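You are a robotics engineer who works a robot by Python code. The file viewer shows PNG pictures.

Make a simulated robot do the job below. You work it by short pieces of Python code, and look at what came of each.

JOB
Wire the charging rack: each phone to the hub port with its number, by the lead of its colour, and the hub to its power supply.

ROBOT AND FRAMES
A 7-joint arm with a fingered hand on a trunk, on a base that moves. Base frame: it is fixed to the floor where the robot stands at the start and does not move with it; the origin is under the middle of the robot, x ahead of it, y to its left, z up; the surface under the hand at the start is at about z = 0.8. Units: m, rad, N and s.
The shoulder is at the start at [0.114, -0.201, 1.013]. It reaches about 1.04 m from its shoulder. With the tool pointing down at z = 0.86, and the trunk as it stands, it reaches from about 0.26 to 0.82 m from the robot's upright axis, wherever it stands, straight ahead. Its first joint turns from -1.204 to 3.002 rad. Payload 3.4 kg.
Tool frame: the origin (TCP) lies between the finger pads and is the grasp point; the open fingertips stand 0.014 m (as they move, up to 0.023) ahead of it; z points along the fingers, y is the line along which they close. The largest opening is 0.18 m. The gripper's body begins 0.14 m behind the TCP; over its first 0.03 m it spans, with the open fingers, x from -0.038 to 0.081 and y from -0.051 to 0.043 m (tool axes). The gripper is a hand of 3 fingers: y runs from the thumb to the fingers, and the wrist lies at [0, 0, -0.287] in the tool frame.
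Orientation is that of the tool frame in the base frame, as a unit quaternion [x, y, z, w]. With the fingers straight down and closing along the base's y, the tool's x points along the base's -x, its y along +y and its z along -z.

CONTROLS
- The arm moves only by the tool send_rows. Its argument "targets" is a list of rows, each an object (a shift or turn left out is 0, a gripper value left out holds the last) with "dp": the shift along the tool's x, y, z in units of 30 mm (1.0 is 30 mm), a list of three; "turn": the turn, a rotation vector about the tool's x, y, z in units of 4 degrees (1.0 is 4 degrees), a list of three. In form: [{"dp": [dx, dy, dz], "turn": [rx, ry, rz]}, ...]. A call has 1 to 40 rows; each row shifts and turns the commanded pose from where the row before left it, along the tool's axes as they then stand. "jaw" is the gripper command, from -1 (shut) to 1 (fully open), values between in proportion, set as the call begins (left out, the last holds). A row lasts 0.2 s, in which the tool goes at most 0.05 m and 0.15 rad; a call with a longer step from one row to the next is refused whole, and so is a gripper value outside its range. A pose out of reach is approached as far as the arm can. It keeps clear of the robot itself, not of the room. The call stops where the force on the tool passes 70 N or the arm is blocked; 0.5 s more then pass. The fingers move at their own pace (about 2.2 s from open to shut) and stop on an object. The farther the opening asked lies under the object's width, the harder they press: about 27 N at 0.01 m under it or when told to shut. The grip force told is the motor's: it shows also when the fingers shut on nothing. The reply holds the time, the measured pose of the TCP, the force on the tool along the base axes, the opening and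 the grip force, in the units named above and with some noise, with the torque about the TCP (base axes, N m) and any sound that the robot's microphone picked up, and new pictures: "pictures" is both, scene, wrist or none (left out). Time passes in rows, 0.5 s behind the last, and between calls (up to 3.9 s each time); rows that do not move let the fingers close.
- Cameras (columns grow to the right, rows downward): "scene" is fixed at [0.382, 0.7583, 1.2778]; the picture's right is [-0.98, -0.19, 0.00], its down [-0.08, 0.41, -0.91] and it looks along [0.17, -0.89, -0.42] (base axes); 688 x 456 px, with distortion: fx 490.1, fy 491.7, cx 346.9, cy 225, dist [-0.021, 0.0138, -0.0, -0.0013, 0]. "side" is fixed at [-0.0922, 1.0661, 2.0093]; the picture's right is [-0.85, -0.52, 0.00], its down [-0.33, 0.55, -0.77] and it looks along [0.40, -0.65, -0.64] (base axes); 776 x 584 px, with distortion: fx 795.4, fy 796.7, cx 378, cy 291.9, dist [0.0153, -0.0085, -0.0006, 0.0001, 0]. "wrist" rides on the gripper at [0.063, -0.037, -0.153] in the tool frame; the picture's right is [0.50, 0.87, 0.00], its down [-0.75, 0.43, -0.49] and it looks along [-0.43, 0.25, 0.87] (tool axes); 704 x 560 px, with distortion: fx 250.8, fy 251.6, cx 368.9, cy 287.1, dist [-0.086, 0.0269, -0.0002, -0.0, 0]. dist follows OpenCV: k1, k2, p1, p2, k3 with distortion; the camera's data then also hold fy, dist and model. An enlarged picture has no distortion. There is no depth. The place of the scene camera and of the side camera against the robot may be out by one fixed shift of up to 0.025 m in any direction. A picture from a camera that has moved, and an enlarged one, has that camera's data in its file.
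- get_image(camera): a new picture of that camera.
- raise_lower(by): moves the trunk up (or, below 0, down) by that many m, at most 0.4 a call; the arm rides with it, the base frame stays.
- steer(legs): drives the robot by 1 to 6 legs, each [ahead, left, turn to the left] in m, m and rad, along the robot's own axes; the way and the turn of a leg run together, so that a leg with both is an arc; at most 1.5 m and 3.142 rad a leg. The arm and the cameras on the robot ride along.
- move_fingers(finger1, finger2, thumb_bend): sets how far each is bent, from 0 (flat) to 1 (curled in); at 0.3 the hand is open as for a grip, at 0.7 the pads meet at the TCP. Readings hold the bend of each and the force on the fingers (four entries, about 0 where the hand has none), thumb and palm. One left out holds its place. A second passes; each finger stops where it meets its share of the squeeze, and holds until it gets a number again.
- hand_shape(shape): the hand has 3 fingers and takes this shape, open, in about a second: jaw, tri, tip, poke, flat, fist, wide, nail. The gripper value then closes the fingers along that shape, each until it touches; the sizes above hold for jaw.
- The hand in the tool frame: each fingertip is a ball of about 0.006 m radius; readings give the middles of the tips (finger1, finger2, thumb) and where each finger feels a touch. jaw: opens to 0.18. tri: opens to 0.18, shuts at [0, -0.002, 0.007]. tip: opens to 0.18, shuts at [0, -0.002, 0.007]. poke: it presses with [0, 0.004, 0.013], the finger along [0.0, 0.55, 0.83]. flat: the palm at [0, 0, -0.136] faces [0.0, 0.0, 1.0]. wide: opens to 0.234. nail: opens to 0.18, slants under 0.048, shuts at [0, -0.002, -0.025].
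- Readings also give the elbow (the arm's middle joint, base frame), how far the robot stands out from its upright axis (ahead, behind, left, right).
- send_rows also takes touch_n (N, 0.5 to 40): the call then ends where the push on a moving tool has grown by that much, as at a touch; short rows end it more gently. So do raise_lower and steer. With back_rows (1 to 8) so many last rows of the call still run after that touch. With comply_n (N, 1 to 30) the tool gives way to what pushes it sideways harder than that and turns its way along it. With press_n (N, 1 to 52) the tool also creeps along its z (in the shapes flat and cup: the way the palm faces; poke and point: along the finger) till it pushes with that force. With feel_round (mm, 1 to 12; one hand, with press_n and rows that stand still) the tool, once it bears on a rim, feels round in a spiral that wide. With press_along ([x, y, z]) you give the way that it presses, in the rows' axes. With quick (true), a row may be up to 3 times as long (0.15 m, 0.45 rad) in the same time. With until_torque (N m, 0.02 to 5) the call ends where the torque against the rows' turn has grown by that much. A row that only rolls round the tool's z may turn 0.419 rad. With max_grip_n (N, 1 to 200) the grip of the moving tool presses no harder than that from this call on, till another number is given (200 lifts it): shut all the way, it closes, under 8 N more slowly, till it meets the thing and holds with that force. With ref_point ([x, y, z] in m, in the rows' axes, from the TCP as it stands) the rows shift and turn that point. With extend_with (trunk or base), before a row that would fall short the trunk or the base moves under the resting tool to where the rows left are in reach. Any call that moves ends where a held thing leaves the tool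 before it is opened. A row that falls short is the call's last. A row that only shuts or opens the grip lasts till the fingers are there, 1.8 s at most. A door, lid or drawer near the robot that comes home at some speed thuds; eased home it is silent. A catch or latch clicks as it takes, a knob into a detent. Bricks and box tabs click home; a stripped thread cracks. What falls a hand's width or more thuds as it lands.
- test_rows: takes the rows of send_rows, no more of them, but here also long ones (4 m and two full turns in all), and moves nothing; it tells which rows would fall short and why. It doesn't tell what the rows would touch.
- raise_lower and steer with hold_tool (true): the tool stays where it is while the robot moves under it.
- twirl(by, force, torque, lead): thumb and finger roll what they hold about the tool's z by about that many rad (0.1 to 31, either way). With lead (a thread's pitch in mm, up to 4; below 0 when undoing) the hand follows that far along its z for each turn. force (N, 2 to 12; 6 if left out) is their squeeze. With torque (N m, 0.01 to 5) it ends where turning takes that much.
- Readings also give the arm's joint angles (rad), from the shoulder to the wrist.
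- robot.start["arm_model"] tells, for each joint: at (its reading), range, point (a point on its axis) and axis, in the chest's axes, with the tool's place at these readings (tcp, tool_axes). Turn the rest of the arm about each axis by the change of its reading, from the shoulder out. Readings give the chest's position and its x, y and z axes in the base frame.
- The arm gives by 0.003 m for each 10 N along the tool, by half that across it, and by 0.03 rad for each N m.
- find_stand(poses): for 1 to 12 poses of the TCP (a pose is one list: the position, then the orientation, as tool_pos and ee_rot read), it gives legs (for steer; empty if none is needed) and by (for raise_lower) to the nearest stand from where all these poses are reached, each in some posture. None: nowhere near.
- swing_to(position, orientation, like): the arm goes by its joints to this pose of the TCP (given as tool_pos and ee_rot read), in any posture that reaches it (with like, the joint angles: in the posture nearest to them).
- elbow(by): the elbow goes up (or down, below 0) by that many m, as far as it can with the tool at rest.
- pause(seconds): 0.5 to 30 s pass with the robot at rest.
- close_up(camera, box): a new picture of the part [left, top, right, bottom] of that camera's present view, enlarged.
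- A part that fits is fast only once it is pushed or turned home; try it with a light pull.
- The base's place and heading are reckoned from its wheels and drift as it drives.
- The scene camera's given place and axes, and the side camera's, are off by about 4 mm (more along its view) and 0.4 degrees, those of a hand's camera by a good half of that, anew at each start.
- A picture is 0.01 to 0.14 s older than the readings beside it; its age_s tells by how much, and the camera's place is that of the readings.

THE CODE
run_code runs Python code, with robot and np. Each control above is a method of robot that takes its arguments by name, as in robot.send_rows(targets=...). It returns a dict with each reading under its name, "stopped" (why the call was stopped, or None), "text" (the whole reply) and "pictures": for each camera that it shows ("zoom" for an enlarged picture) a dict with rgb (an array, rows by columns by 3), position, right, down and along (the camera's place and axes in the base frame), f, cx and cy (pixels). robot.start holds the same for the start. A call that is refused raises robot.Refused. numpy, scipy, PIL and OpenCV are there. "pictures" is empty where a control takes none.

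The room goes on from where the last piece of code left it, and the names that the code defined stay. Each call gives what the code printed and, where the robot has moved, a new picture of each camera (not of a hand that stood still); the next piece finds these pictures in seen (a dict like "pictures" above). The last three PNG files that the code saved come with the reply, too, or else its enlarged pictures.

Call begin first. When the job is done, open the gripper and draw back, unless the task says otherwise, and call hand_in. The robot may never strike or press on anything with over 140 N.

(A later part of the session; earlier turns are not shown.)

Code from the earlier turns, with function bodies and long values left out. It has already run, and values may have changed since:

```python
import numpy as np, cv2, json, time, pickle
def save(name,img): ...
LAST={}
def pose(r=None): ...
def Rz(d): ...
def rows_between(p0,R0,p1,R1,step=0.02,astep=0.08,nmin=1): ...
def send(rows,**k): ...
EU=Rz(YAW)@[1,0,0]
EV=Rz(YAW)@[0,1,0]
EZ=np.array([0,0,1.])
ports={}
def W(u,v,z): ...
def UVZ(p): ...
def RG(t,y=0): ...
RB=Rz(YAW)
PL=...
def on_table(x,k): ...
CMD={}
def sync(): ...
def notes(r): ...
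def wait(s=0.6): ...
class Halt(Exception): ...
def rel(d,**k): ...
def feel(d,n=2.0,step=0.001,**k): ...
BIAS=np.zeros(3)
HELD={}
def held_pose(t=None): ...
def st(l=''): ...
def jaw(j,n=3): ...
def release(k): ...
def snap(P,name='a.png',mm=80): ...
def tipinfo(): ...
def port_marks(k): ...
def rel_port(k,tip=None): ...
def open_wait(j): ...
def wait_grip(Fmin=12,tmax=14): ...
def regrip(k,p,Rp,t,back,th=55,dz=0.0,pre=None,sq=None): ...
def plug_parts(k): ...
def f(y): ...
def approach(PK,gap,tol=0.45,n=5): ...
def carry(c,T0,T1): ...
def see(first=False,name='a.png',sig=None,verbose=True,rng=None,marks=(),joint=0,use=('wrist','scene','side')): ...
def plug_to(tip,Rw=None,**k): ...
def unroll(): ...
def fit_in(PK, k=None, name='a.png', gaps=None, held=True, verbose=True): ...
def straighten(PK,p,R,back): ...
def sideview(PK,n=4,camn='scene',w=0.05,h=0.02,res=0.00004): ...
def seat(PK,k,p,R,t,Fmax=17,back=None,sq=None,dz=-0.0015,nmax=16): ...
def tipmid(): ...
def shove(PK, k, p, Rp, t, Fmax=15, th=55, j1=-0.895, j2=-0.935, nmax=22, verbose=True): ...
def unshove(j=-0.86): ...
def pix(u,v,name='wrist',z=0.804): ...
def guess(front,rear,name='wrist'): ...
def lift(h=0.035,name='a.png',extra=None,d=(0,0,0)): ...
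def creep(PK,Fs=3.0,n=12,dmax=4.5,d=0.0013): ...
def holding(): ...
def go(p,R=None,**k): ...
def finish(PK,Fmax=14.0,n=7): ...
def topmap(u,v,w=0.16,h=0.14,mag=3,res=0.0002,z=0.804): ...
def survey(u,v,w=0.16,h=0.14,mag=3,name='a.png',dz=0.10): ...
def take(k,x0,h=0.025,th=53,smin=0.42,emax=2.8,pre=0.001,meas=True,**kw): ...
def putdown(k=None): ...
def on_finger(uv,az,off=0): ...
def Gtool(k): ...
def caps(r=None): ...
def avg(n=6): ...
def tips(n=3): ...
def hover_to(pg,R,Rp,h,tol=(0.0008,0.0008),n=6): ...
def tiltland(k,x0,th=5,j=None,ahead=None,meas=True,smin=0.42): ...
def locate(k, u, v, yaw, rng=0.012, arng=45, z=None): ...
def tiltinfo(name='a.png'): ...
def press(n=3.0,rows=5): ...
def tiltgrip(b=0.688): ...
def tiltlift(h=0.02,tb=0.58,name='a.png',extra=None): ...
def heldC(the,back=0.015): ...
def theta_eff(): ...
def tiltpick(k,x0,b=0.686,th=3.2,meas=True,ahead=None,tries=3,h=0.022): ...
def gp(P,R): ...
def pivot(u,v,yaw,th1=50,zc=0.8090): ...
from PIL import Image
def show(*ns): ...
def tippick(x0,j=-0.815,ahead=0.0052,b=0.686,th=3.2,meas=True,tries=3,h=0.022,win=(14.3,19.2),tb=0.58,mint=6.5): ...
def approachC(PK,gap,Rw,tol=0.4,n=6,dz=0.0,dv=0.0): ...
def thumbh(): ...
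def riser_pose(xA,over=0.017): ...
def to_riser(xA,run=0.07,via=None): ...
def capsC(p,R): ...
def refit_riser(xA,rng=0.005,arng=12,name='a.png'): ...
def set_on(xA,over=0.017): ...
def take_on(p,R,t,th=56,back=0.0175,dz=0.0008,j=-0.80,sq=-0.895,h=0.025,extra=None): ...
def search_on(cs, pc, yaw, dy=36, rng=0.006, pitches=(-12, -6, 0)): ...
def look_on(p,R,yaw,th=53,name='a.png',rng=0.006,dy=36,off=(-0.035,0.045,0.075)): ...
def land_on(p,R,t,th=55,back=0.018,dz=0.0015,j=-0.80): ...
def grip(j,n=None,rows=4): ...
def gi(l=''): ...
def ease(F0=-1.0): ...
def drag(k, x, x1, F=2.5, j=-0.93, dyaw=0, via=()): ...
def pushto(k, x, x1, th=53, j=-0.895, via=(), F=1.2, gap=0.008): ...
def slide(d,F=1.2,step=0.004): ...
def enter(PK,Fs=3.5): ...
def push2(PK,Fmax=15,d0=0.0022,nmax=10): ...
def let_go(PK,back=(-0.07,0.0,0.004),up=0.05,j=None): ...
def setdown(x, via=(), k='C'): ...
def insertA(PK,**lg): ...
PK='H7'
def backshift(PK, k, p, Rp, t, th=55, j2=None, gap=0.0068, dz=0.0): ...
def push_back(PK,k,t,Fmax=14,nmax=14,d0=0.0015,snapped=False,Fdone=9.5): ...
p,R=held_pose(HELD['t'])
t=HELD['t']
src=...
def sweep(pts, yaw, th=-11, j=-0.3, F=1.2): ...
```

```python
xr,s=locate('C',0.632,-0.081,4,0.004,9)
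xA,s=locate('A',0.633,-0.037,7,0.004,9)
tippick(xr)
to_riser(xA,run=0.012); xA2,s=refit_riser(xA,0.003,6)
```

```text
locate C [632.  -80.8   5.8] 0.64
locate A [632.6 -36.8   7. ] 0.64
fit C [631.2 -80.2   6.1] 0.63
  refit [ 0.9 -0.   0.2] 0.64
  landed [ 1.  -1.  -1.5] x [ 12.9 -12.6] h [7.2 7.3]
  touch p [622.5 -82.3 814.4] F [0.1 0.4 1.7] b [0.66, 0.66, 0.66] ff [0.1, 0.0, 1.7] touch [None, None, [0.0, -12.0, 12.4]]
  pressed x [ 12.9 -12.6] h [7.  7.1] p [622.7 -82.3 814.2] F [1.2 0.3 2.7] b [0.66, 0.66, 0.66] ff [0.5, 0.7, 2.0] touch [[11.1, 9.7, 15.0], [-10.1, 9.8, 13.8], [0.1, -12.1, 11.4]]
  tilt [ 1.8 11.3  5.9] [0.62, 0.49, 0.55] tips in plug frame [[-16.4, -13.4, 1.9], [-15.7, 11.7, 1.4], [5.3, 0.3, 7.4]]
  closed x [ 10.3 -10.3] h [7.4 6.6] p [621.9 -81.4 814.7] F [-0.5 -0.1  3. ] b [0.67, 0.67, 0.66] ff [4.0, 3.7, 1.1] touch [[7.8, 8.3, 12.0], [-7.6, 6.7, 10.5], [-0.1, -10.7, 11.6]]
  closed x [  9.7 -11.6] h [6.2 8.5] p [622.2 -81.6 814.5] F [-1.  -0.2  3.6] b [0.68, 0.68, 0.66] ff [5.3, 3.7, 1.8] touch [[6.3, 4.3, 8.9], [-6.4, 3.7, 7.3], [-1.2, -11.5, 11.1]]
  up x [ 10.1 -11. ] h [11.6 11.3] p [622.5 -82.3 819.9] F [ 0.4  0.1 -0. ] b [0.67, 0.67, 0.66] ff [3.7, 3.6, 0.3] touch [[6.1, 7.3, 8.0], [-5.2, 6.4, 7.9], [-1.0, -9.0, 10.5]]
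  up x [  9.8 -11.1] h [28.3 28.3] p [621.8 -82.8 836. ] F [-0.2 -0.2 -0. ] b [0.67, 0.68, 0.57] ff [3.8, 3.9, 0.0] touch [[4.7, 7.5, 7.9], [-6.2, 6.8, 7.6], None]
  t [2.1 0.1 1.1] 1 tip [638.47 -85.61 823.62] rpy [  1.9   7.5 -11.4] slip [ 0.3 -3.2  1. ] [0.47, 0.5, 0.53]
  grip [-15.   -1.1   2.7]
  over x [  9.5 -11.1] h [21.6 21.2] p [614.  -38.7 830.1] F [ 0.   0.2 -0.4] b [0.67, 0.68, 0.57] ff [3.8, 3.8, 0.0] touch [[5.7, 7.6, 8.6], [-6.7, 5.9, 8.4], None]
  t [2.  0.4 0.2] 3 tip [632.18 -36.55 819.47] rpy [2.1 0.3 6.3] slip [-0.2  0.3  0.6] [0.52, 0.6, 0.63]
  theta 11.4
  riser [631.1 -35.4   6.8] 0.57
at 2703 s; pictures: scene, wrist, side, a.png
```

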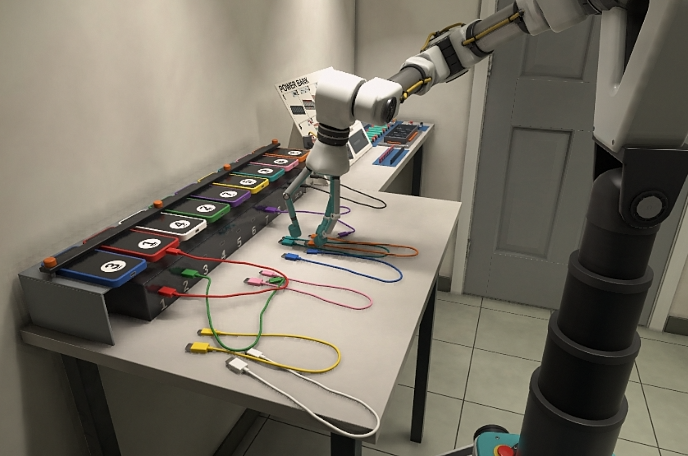

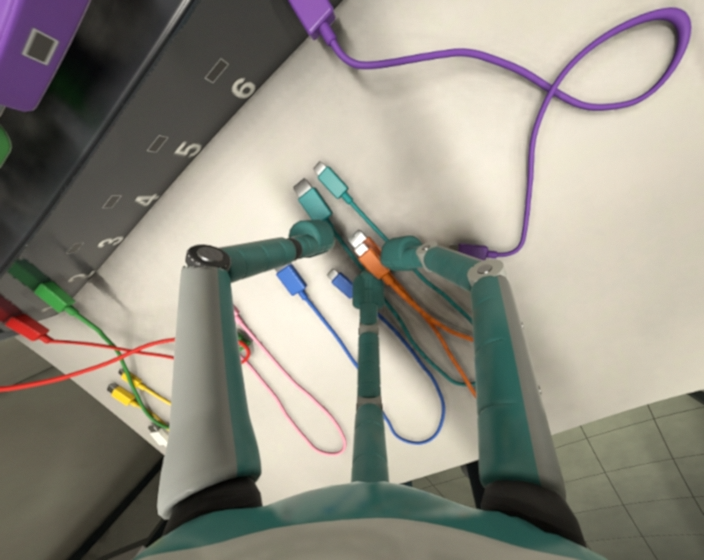

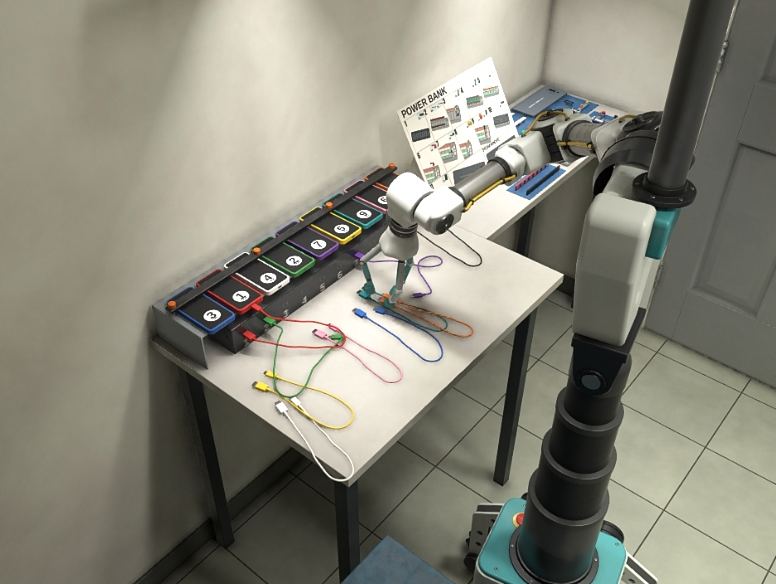

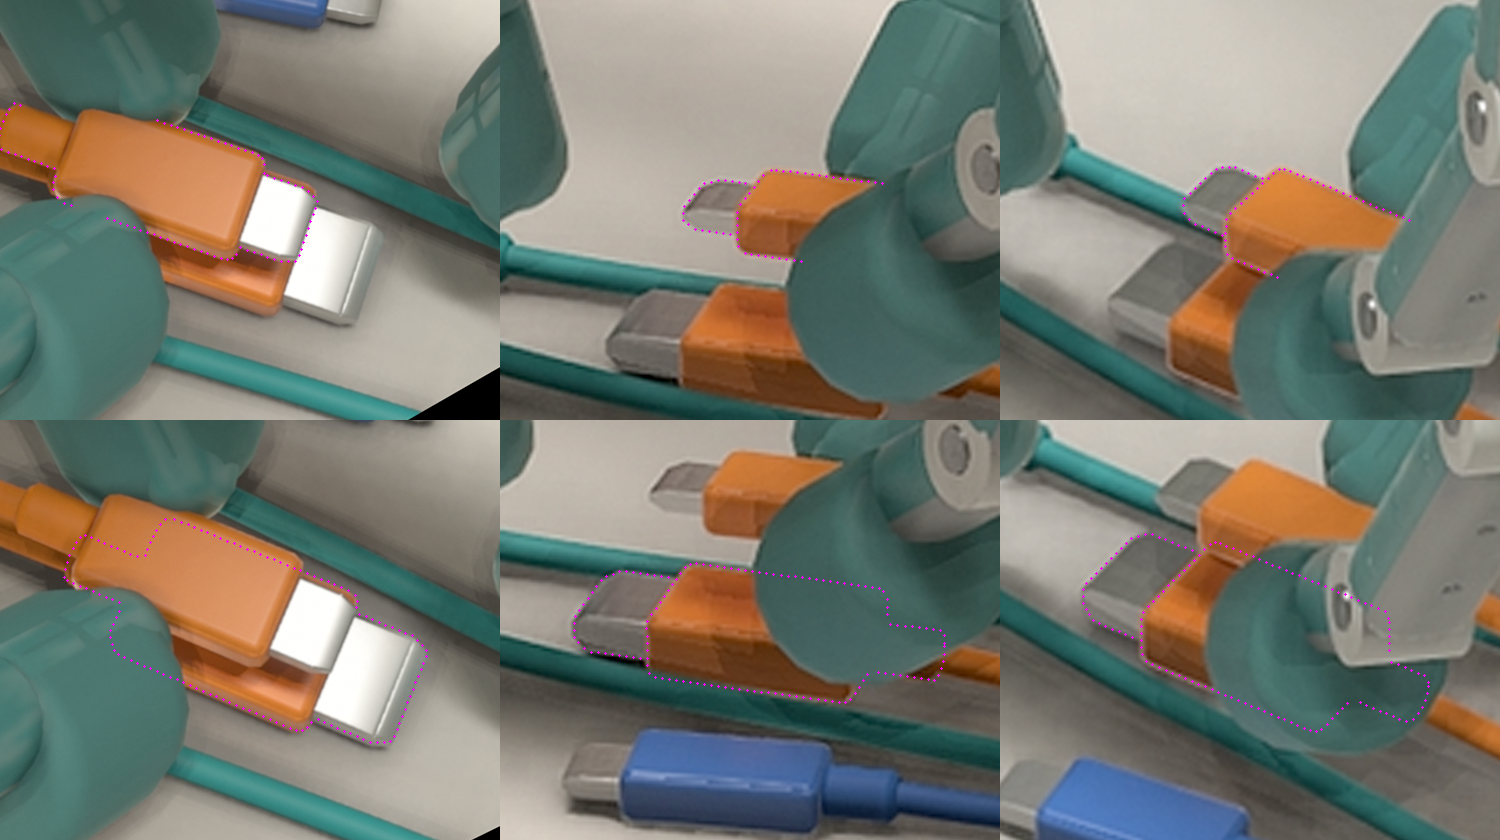

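```python
p,R=set_on(xA2,0.0145)
p,R,t,img=look_on(p,R,xA2[2])
pa,Ra=on_table(xA2,'A'); print('C front in A frame',np.round(Ra.T@(p-pa)*1000,1),'pinch',np.round(Ra.T@(p-0.018*R[:,0]-pa)*1000,1))
```

```text
set [-0.  -1.7  2. ] stopped in row 7: the force on the tool changed by as much as was asked; the commanded pose now lies on the row's line, as far along as the tool got
  down x [12.6 -9. ] h [16.  16.1] p [610.2 -39.3 823.1] F [ 0.4 -0.2  0.2] b [0.67, 0.69, 0.57] ff [0.5, 0.4, 0.0] touch [[8.6, 4.1, 6.7], [-3.8, 4.7, 8.1], None]
  open x [ 14.9 -16.1] h [16.4 13.3] p [610.3 -39.2 822.9] F [ 0.1  0.2 -0.1] b [0.65, 0.65, 0.57] ff [0.0, 0.0, 0.0] touch []
  on riser [623.5 -34.2 810.7] [-0.7 -0.6 25.8] [0.48, 0.61, 0.72] t [ 1.3 -0.6  1.6] 4
C front in A frame [-7.4  2.1  7.4] pinch [-24.5  -3.7   7.2]
at 2719 s; pictures: scene, wrist, side, a.png
```

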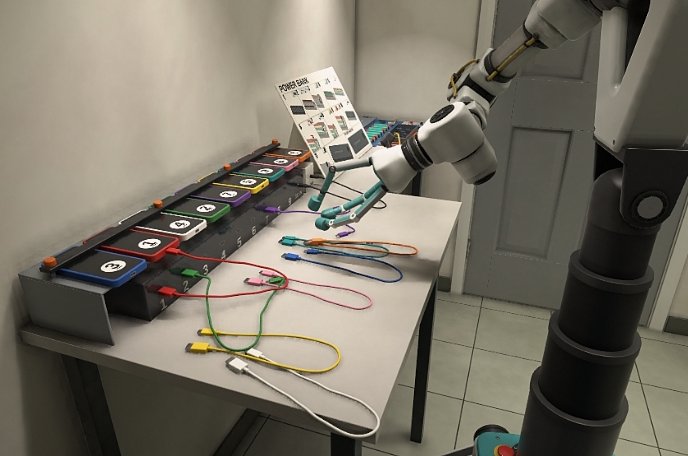

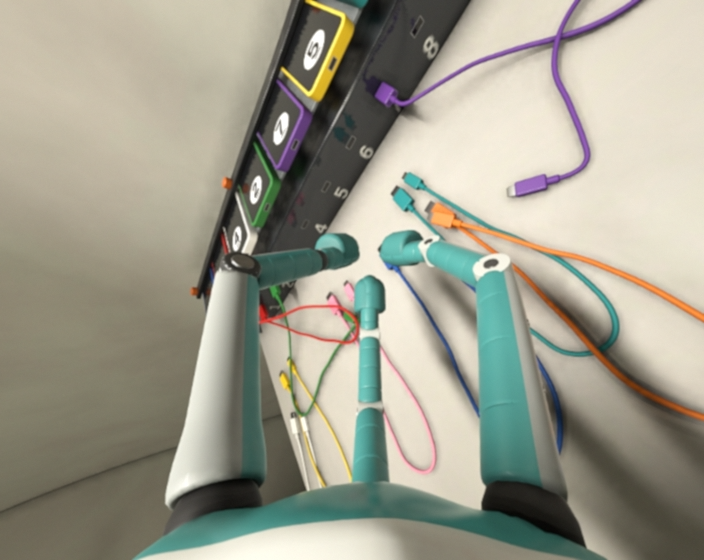

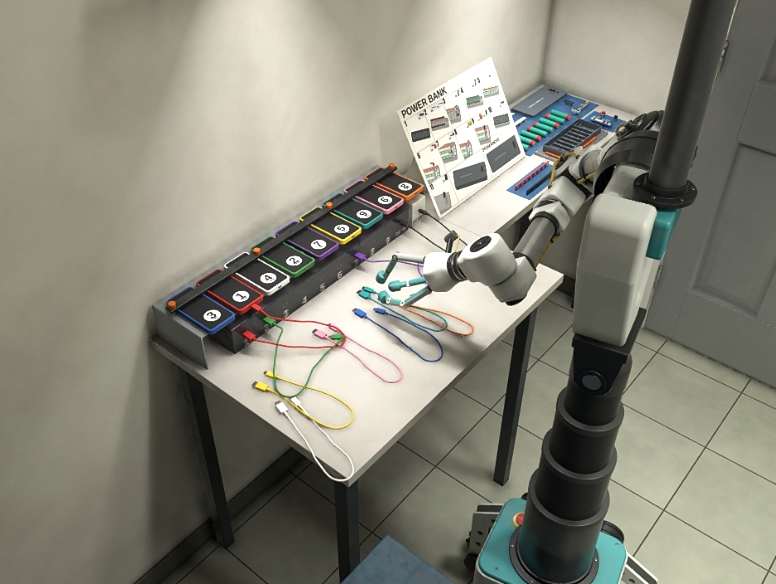

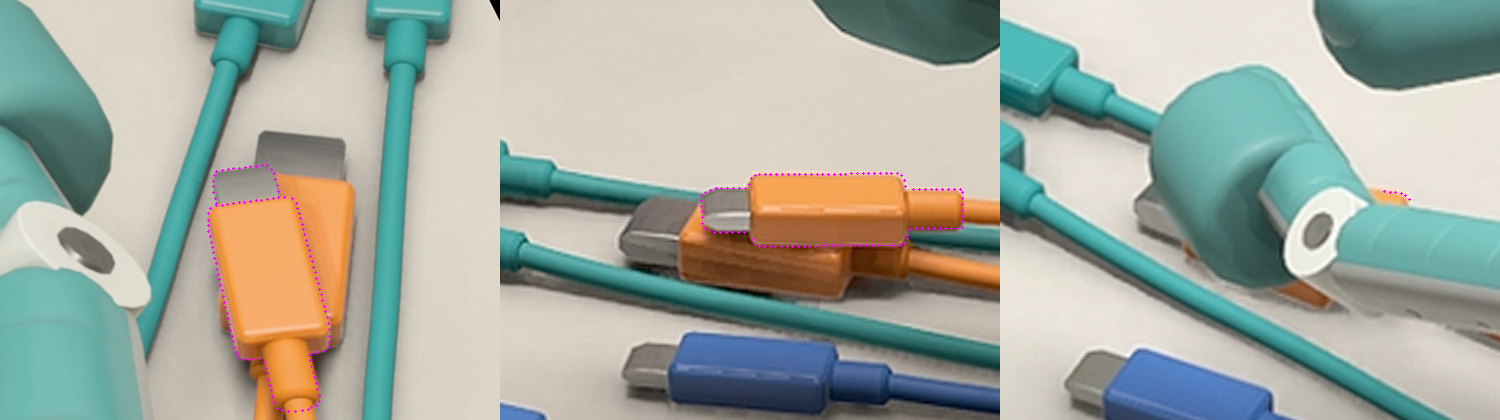

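```python
src='''
def take_on(p,R,t,th=57,back=0.0185,dz=0.0018,h=0.03,sq=-0.905,emax=1.8):
    e=land_on(p,R,t,th=th,back=back,dz=dz)
    if e[2]>emax: snap(HELD['Gw']); raise Halt('landed high')
    if e[2]<-0.9:
        rel([0,0,0.001],lrn=False); print('  raised',np.round((pose()[0]-HELD['pg'])[2]*1000,1))
    grip(-0.885,None,3); wait(0.7); gi('  closed')
    if not (LAST.get('touch') and LAST['touch'][0] and LAST['touch'][1]): snap(HELD['Gw']); raise Halt('no grip')
    grip(sq,None,3); wait_grip(4.5,6); HELD['back']=back-0.001
    try: lift(h)
    except Halt: snap(HELD['Gw']); raise
    gi('  held'); print('  theta',round(theta_eff(),1))
'''
open('/workdir/lib44.py','a').write(src); exec(src)
take_on(p,R,t)
```

```text
landed [-0.5 -1.5 -0.5] x [ 12.7 -12.6] h [11.2 11.6] None
  touch p [604.3 -44.5 820.6] F [-0.4 -0.2  0.2] b [0.66, 0.66, 0.66] ff [0.2, 0.0, 0.1] touch []
  closed tips [[9.9, 2.5, 6.2], [-10.2, 2.7, 6.5], [-0.7, -6.2, 3.4]] ff [5.1, 5.0, 0.6] w 0.0129 gf 6.3 F [0. 0. 0.] touch [[6.6, 3.3, 5.5], [-5.9, 3.7, 5.4], [-0.6, -1.1, 7.0]]
  grip [9.0, 9.0] after 0 s
  lifted p [604.2 -43.5 848.7] F [ 0.2 -0.  -0.1] b [0.69, 0.69, 0.69] ff [10.0, 10.0, 2.1] touch [[6.4, 3.0, 5.1], [-5.9, 2.6, 6.2], [-0.1, 0.9, 5.3]]
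  t [0.  0.  1.1] 4 tip [632.07 -29.81 840.3 ] rpy [ 0.7  3.2 24.6] slip [ 2.9  0.  -0.7] [0.59, 0.66, 0.66]
  grip in plug frame [-21.   -0.3   1.9]
  held tips [[10.0, 2.8, 6.1], [-9.8, 2.4, 6.1], [0.1, -4.4, 3.4]] ff [9.4, 9.5, 0.7] w 0.0126 gf 11.3 F [ 0.2 -0.2 -0.1] touch [[5.0, 2.7, 6.3], [-5.6, 3.8, 6.6], [-0.4, -0.3, 7.1]]
  theta 60.5
at 2740 s; pictures: scene, wrist, side, a.png
```

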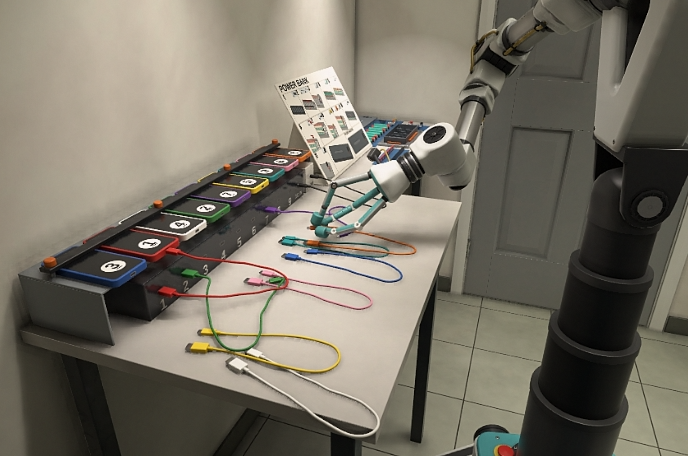

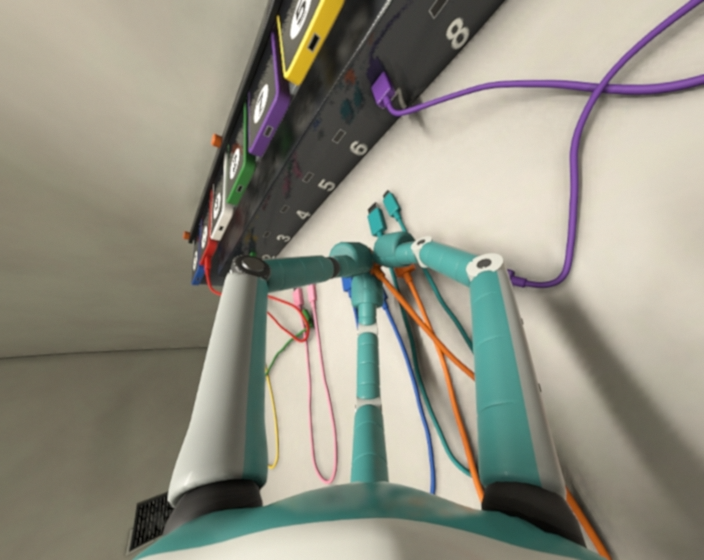

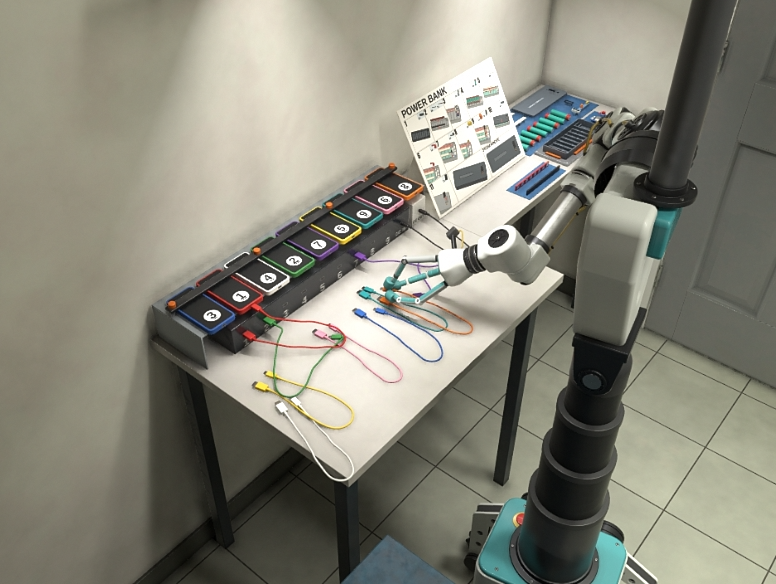

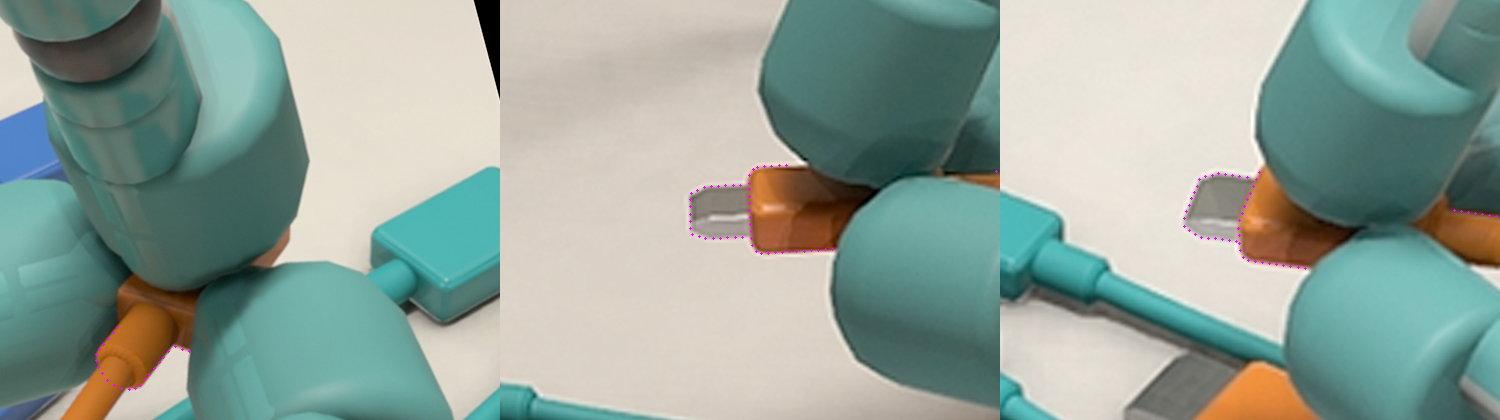

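```python
PK='orange'
plug_to(W(0.65,-0.06,0.95),RB@Rz(10),step=0.012,w=0); gi()
plug_to(W(0.68,-0.22,0.96),step=0.012,w=0)
plug_to(W(0.70,-0.32,0.93),step=0.012,w=0)
plug_to(ports[PK]-0.04*EU,step=0.008)
see(True,marks=[port_marks(PK)],sig=(2,2,2,3,6,5),rng=0.003); print(theta_eff(),thumbh()); gi()
```

```text
tips [[10.0, 2.8, 6.1], [-9.8, 2.4, 6.1], [0.1, -3.9, 4.4]] ff [10.9, 10.7, 1.4] w 0.0125 gf 12.3 F [ 0.   0.4 -0.6] touch [[6.0, 2.9, 5.7], [-6.1, 2.0, 6.1], [0.7, -0.2, 7.2]]
  t [0.4 0.8 1.2] 3 tip [ 716.87 -320.1   895.5 ] rpy [ 0.4  0.1 -0.1] slip [-1.6  0.4 -1.8] [0.52, 0.69, 0.55]
60.32208438995704 [-60.4   1.8   4.5]
 tips [[10.2, 3.6, 5.8], [-10.4, 2.9, 5.9], [0.0, -2.3, 3.4]] ff [10.5, 10.7, 1.9] w 0.012 gf 10.1 F [ 0.1  0.5 -0.1] touch [[6.2, 3.6, 6.0], [-5.7, 2.3, 5.1], [-0.8, 1.4, 6.2]]
at 2752 s; pictures: scene, wrist, side, a.png
```

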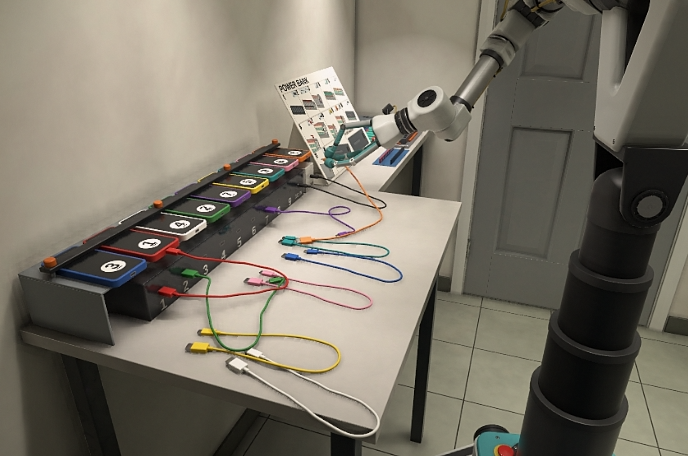

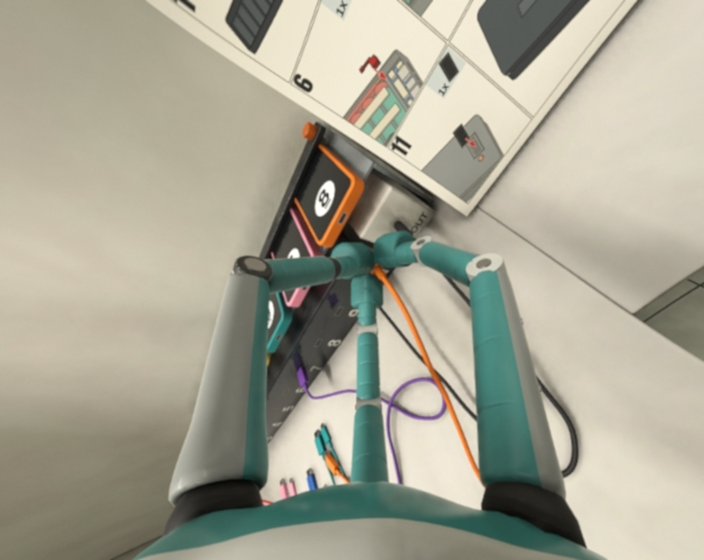

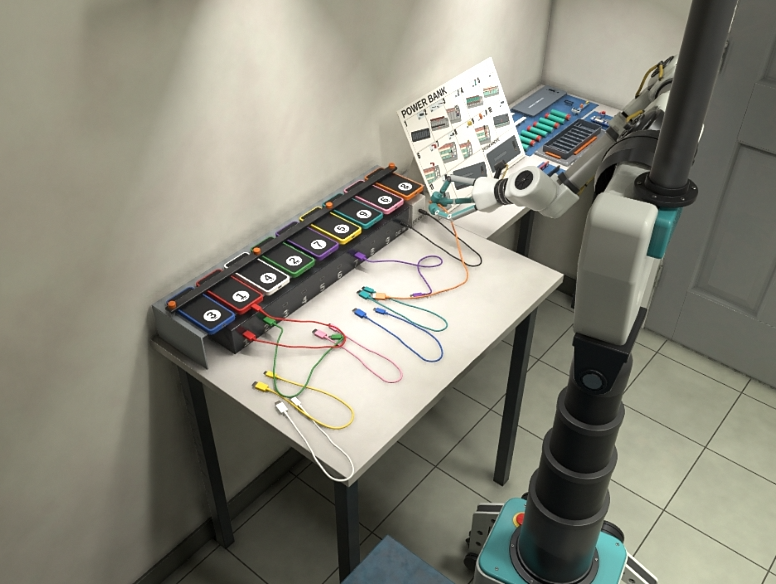

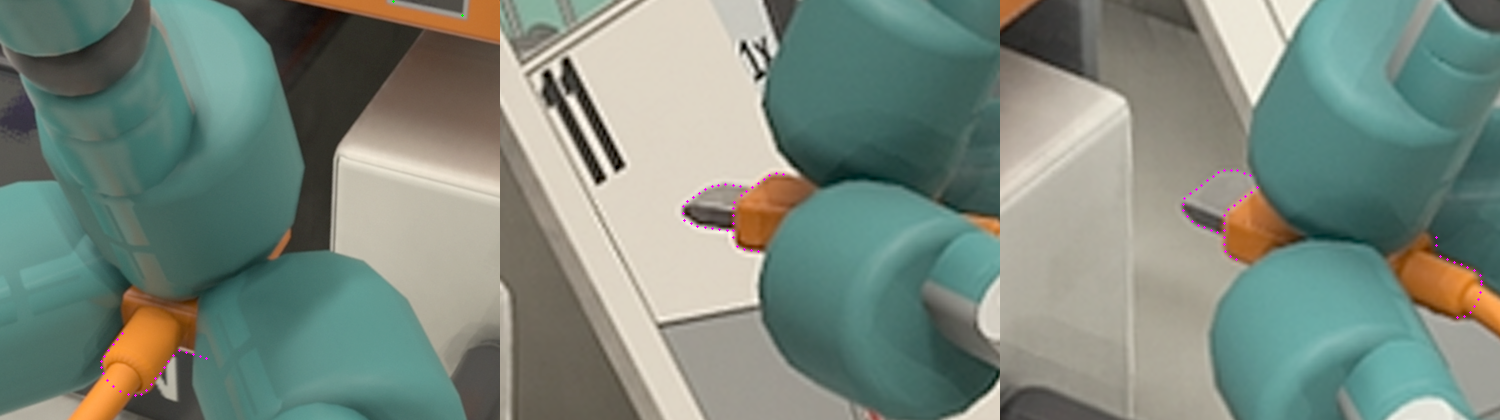

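```python
p,R,t=enter(PK); gi()
```

```text
t [-0.3 -0.2  1.4] 3 tip [ 748.69 -322.86  897.29] rpy [ 0.5 -0.9  0.5] slip [-0.4 -0.1  1.3] [0.55, 0.56, 0.57]
  approach [-3.46 -0.41 -0.26] tries 1
  t [-0.2  0.1  0.9] 2 tip [ 755.67 -322.27  896.87] rpy [ 0.7 -1.5 -1.4] slip [1.1 0.8 0.1] [0.53, 0.53, 0.53]
  before [-2.3   0.53 -0.43]
  creep [(-1.9, 1.6, -1.7, -0.0), (-1.0, 2.0, 1.0, 0.2), (-0.2, 0.1, 0.3, -0.8), (1.2, 1.0, -0.2, -2.2), (1.4, 1.7, 0.3, -2.5), (1.8, 2.0, -0.3, -3.4), (3.7, 1.1, -0.9, -4.3)]
  crept p [ 731.4 -323.   903.9] F [-4.3 -0.9  0.6] b [0.69, 0.69, 0.69] ff [12.1, 11.5, 2.7] touch [[5.7, 3.1, 6.0], [-5.6, 3.4, 4.9], [0.3, 1.8, 6.0]]
  in orange front [-5.07  0.17 -0.31] rpy [-0.  -2.7 -1.4] [0.54, 0.51, 0.6] t [0.2 0.9 0.5]
 tips [[10.0, 2.2, 5.5], [-8.8, 2.6, 4.9], [0.2, -1.4, 3.3]] ff [12.1, 11.5, 2.7] w 0.0133 gf 13.0 F [-4.3 -0.9  0.6] touch [[5.7, 3.1, 6.0], [-5.6, 3.4, 4.9], [0.3, 1.8, 6.0]]
at 2765 s; pictures: scene, wrist, side, a.png
```

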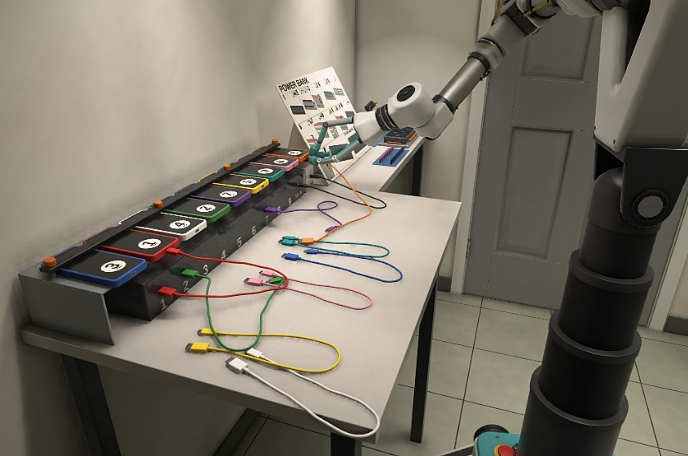

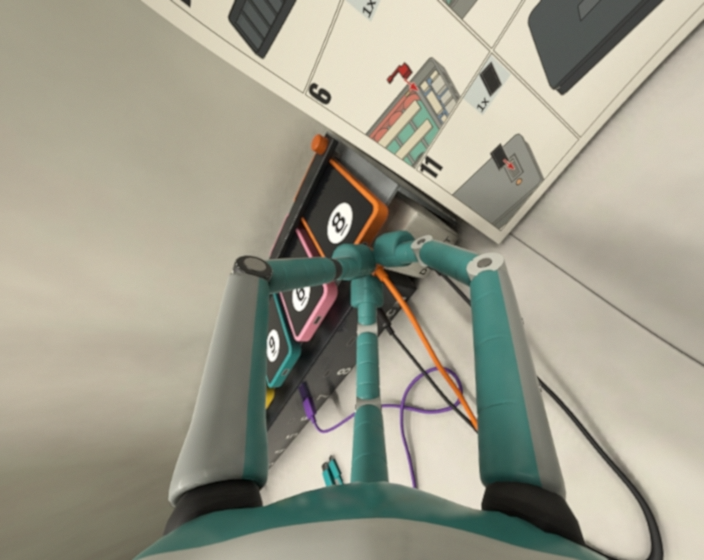

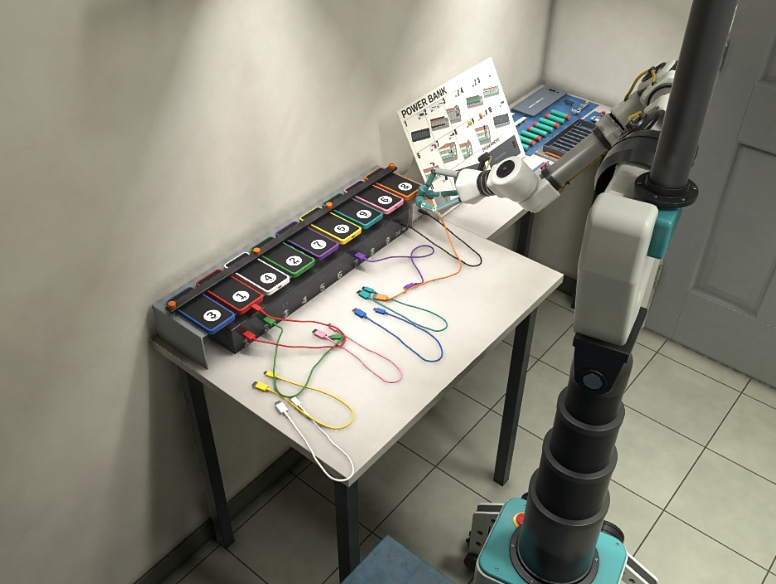

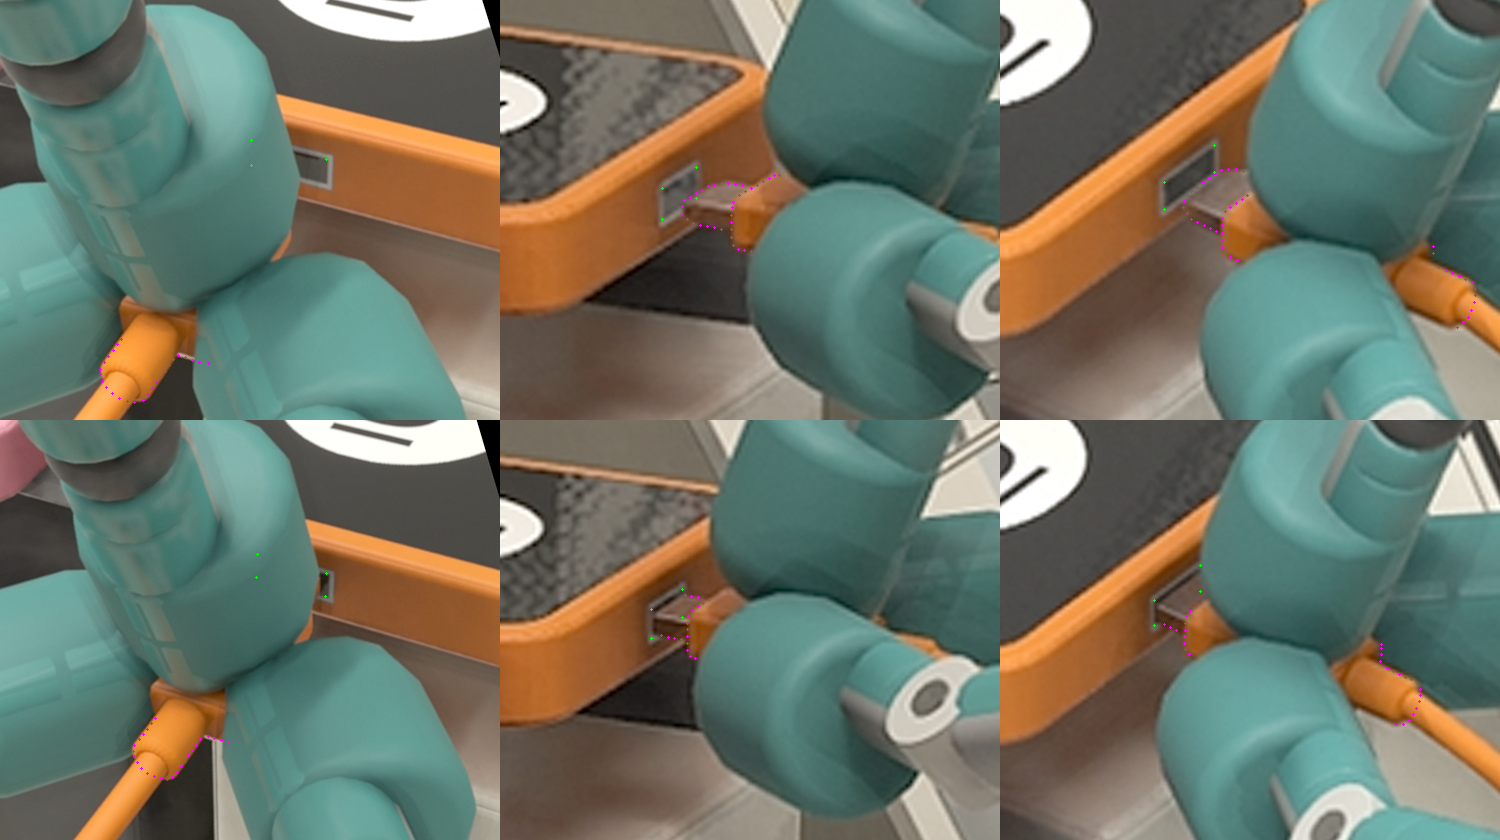

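```python
src=open('/workdir/lib43.py').read()
i=src.index('def push2'); j=src.index('def let_go')
s2=src[i:j].replace("after=0\n","after=0; th0=LAST['finger forces'][4]\n",1).replace("LAST['finger forces'][4]>3 ","LAST['finger forces'][4]>th0+4 ")
open('/workdir/lib44.py','a').write('\n'+s2); exec(s2)
sn=push2(PK,Fmax=14); gi(); p,R,t,img=fit_in(PK)
```

```text
!! heard: snap
  push [(-5.1, -6.9, 2.7), (-3.7, -8.5, 2.9), (1.1, -4.7, 3.5), (0.9, -8.2, 3.3), (3.6, -9.4, 3.3), (5.6, -9.1, 3.6)] SNAP
  end p [ 742.2 -322.8  903.9] F [-9.6 -0.8  0.4] b [0.69, 0.7, 0.78] ff [11.8, 11.3, 3.3] touch [[7.1, 3.7, 7.0], [-4.5, 3.9, 5.5], [0.8, 3.0, 4.2]]
 tips [[9.1, 4.0, 4.9], [-7.0, 4.0, 5.1], [-0.1, -0.5, 1.8]] ff [11.8, 11.3, 3.3] w 0.0132 gf 12.9 F [-9.6 -0.8  0.4] touch [[7.1, 3.7, 7.0], [-4.5, 3.9, 5.5], [0.8, 3.0, 4.2]]
  in orange front [ 0.25 -0.02  0.04] rpy [ 0.4 -7.4 -0.9] [0.6, 0, 0.67] t [1.  0.2 1. ]
at 2770 s; pictures: scene, wrist, side, a.png
```

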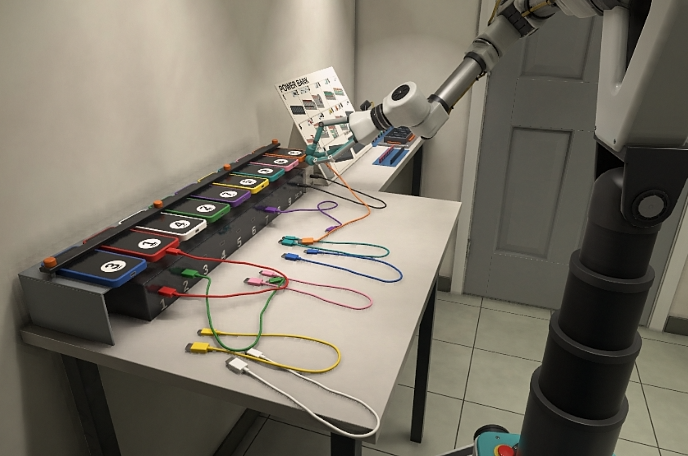

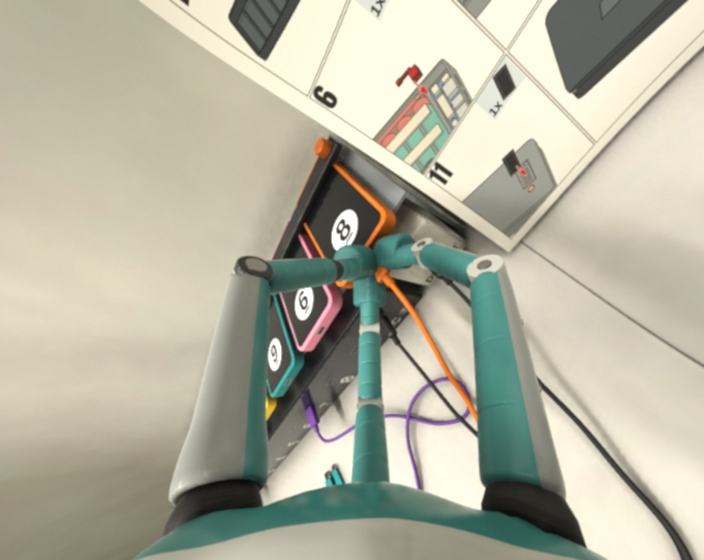

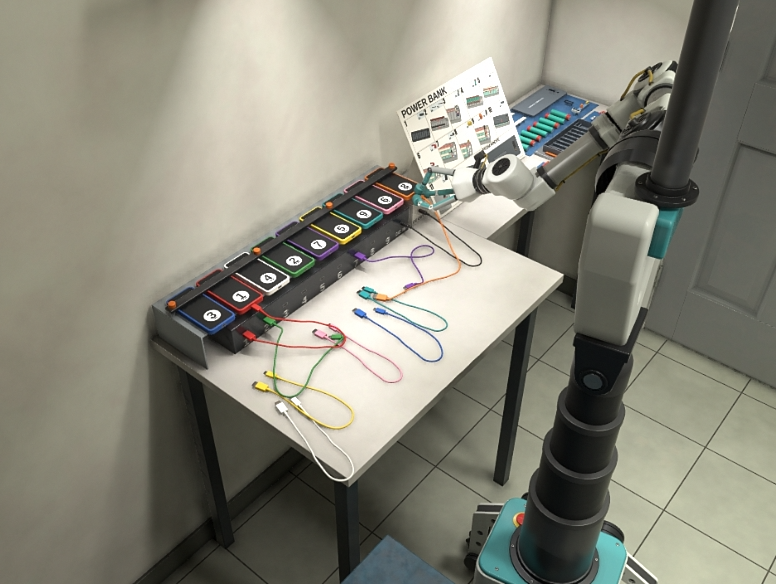

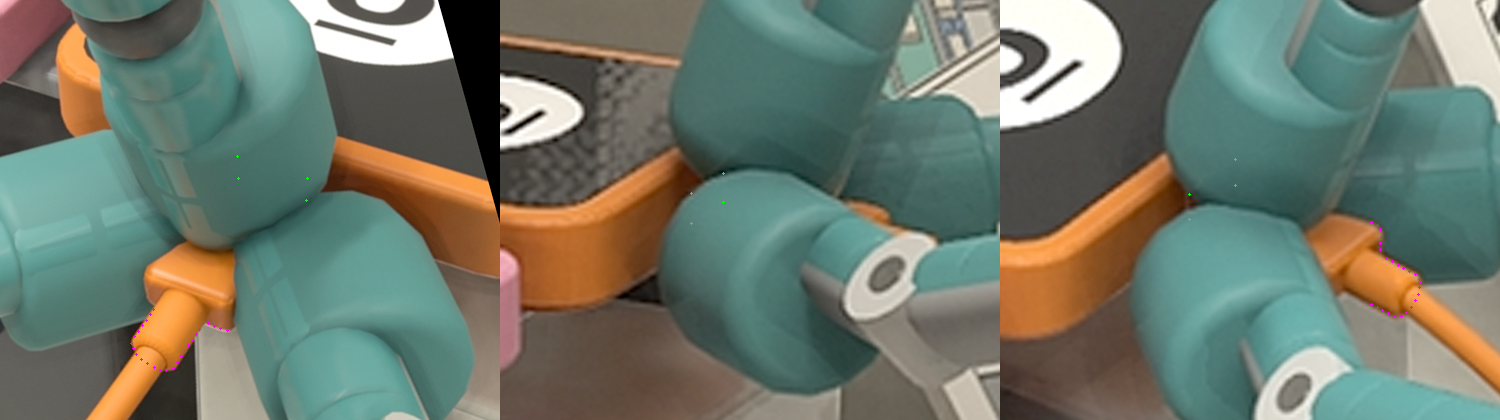

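```python
p,R,t=let_go(PK,back=(-0.04,0.0,0.03),up=0.02)
im0=np.array(Image.open('a.png'))
go(W(0.63,-0.05,0.96),RG(50,0),w=0); jaw(-0.7)
im=survey(0.63,-0.09,0.28,0.2,1.7,dz=0.12,name=None); save('a.png',np.vstack([im0[:,:1400],im]))
```

```text
open p [ 743.  -322.8  904.2] F [-0.5  0.1  0.8] b [0.68, 0.68, 0.67] ff [0.1, 0.1, 0.0] touch []
  in orange front [ 0.15  0.09 -0.12] rpy [ 0.1 -3.6 -0.7] [0, 0.67, 0.7] t [0.3 0.5 1. ]
  SEATED orange
at 2789 s; pictures: scene, wrist, side, a.png
```

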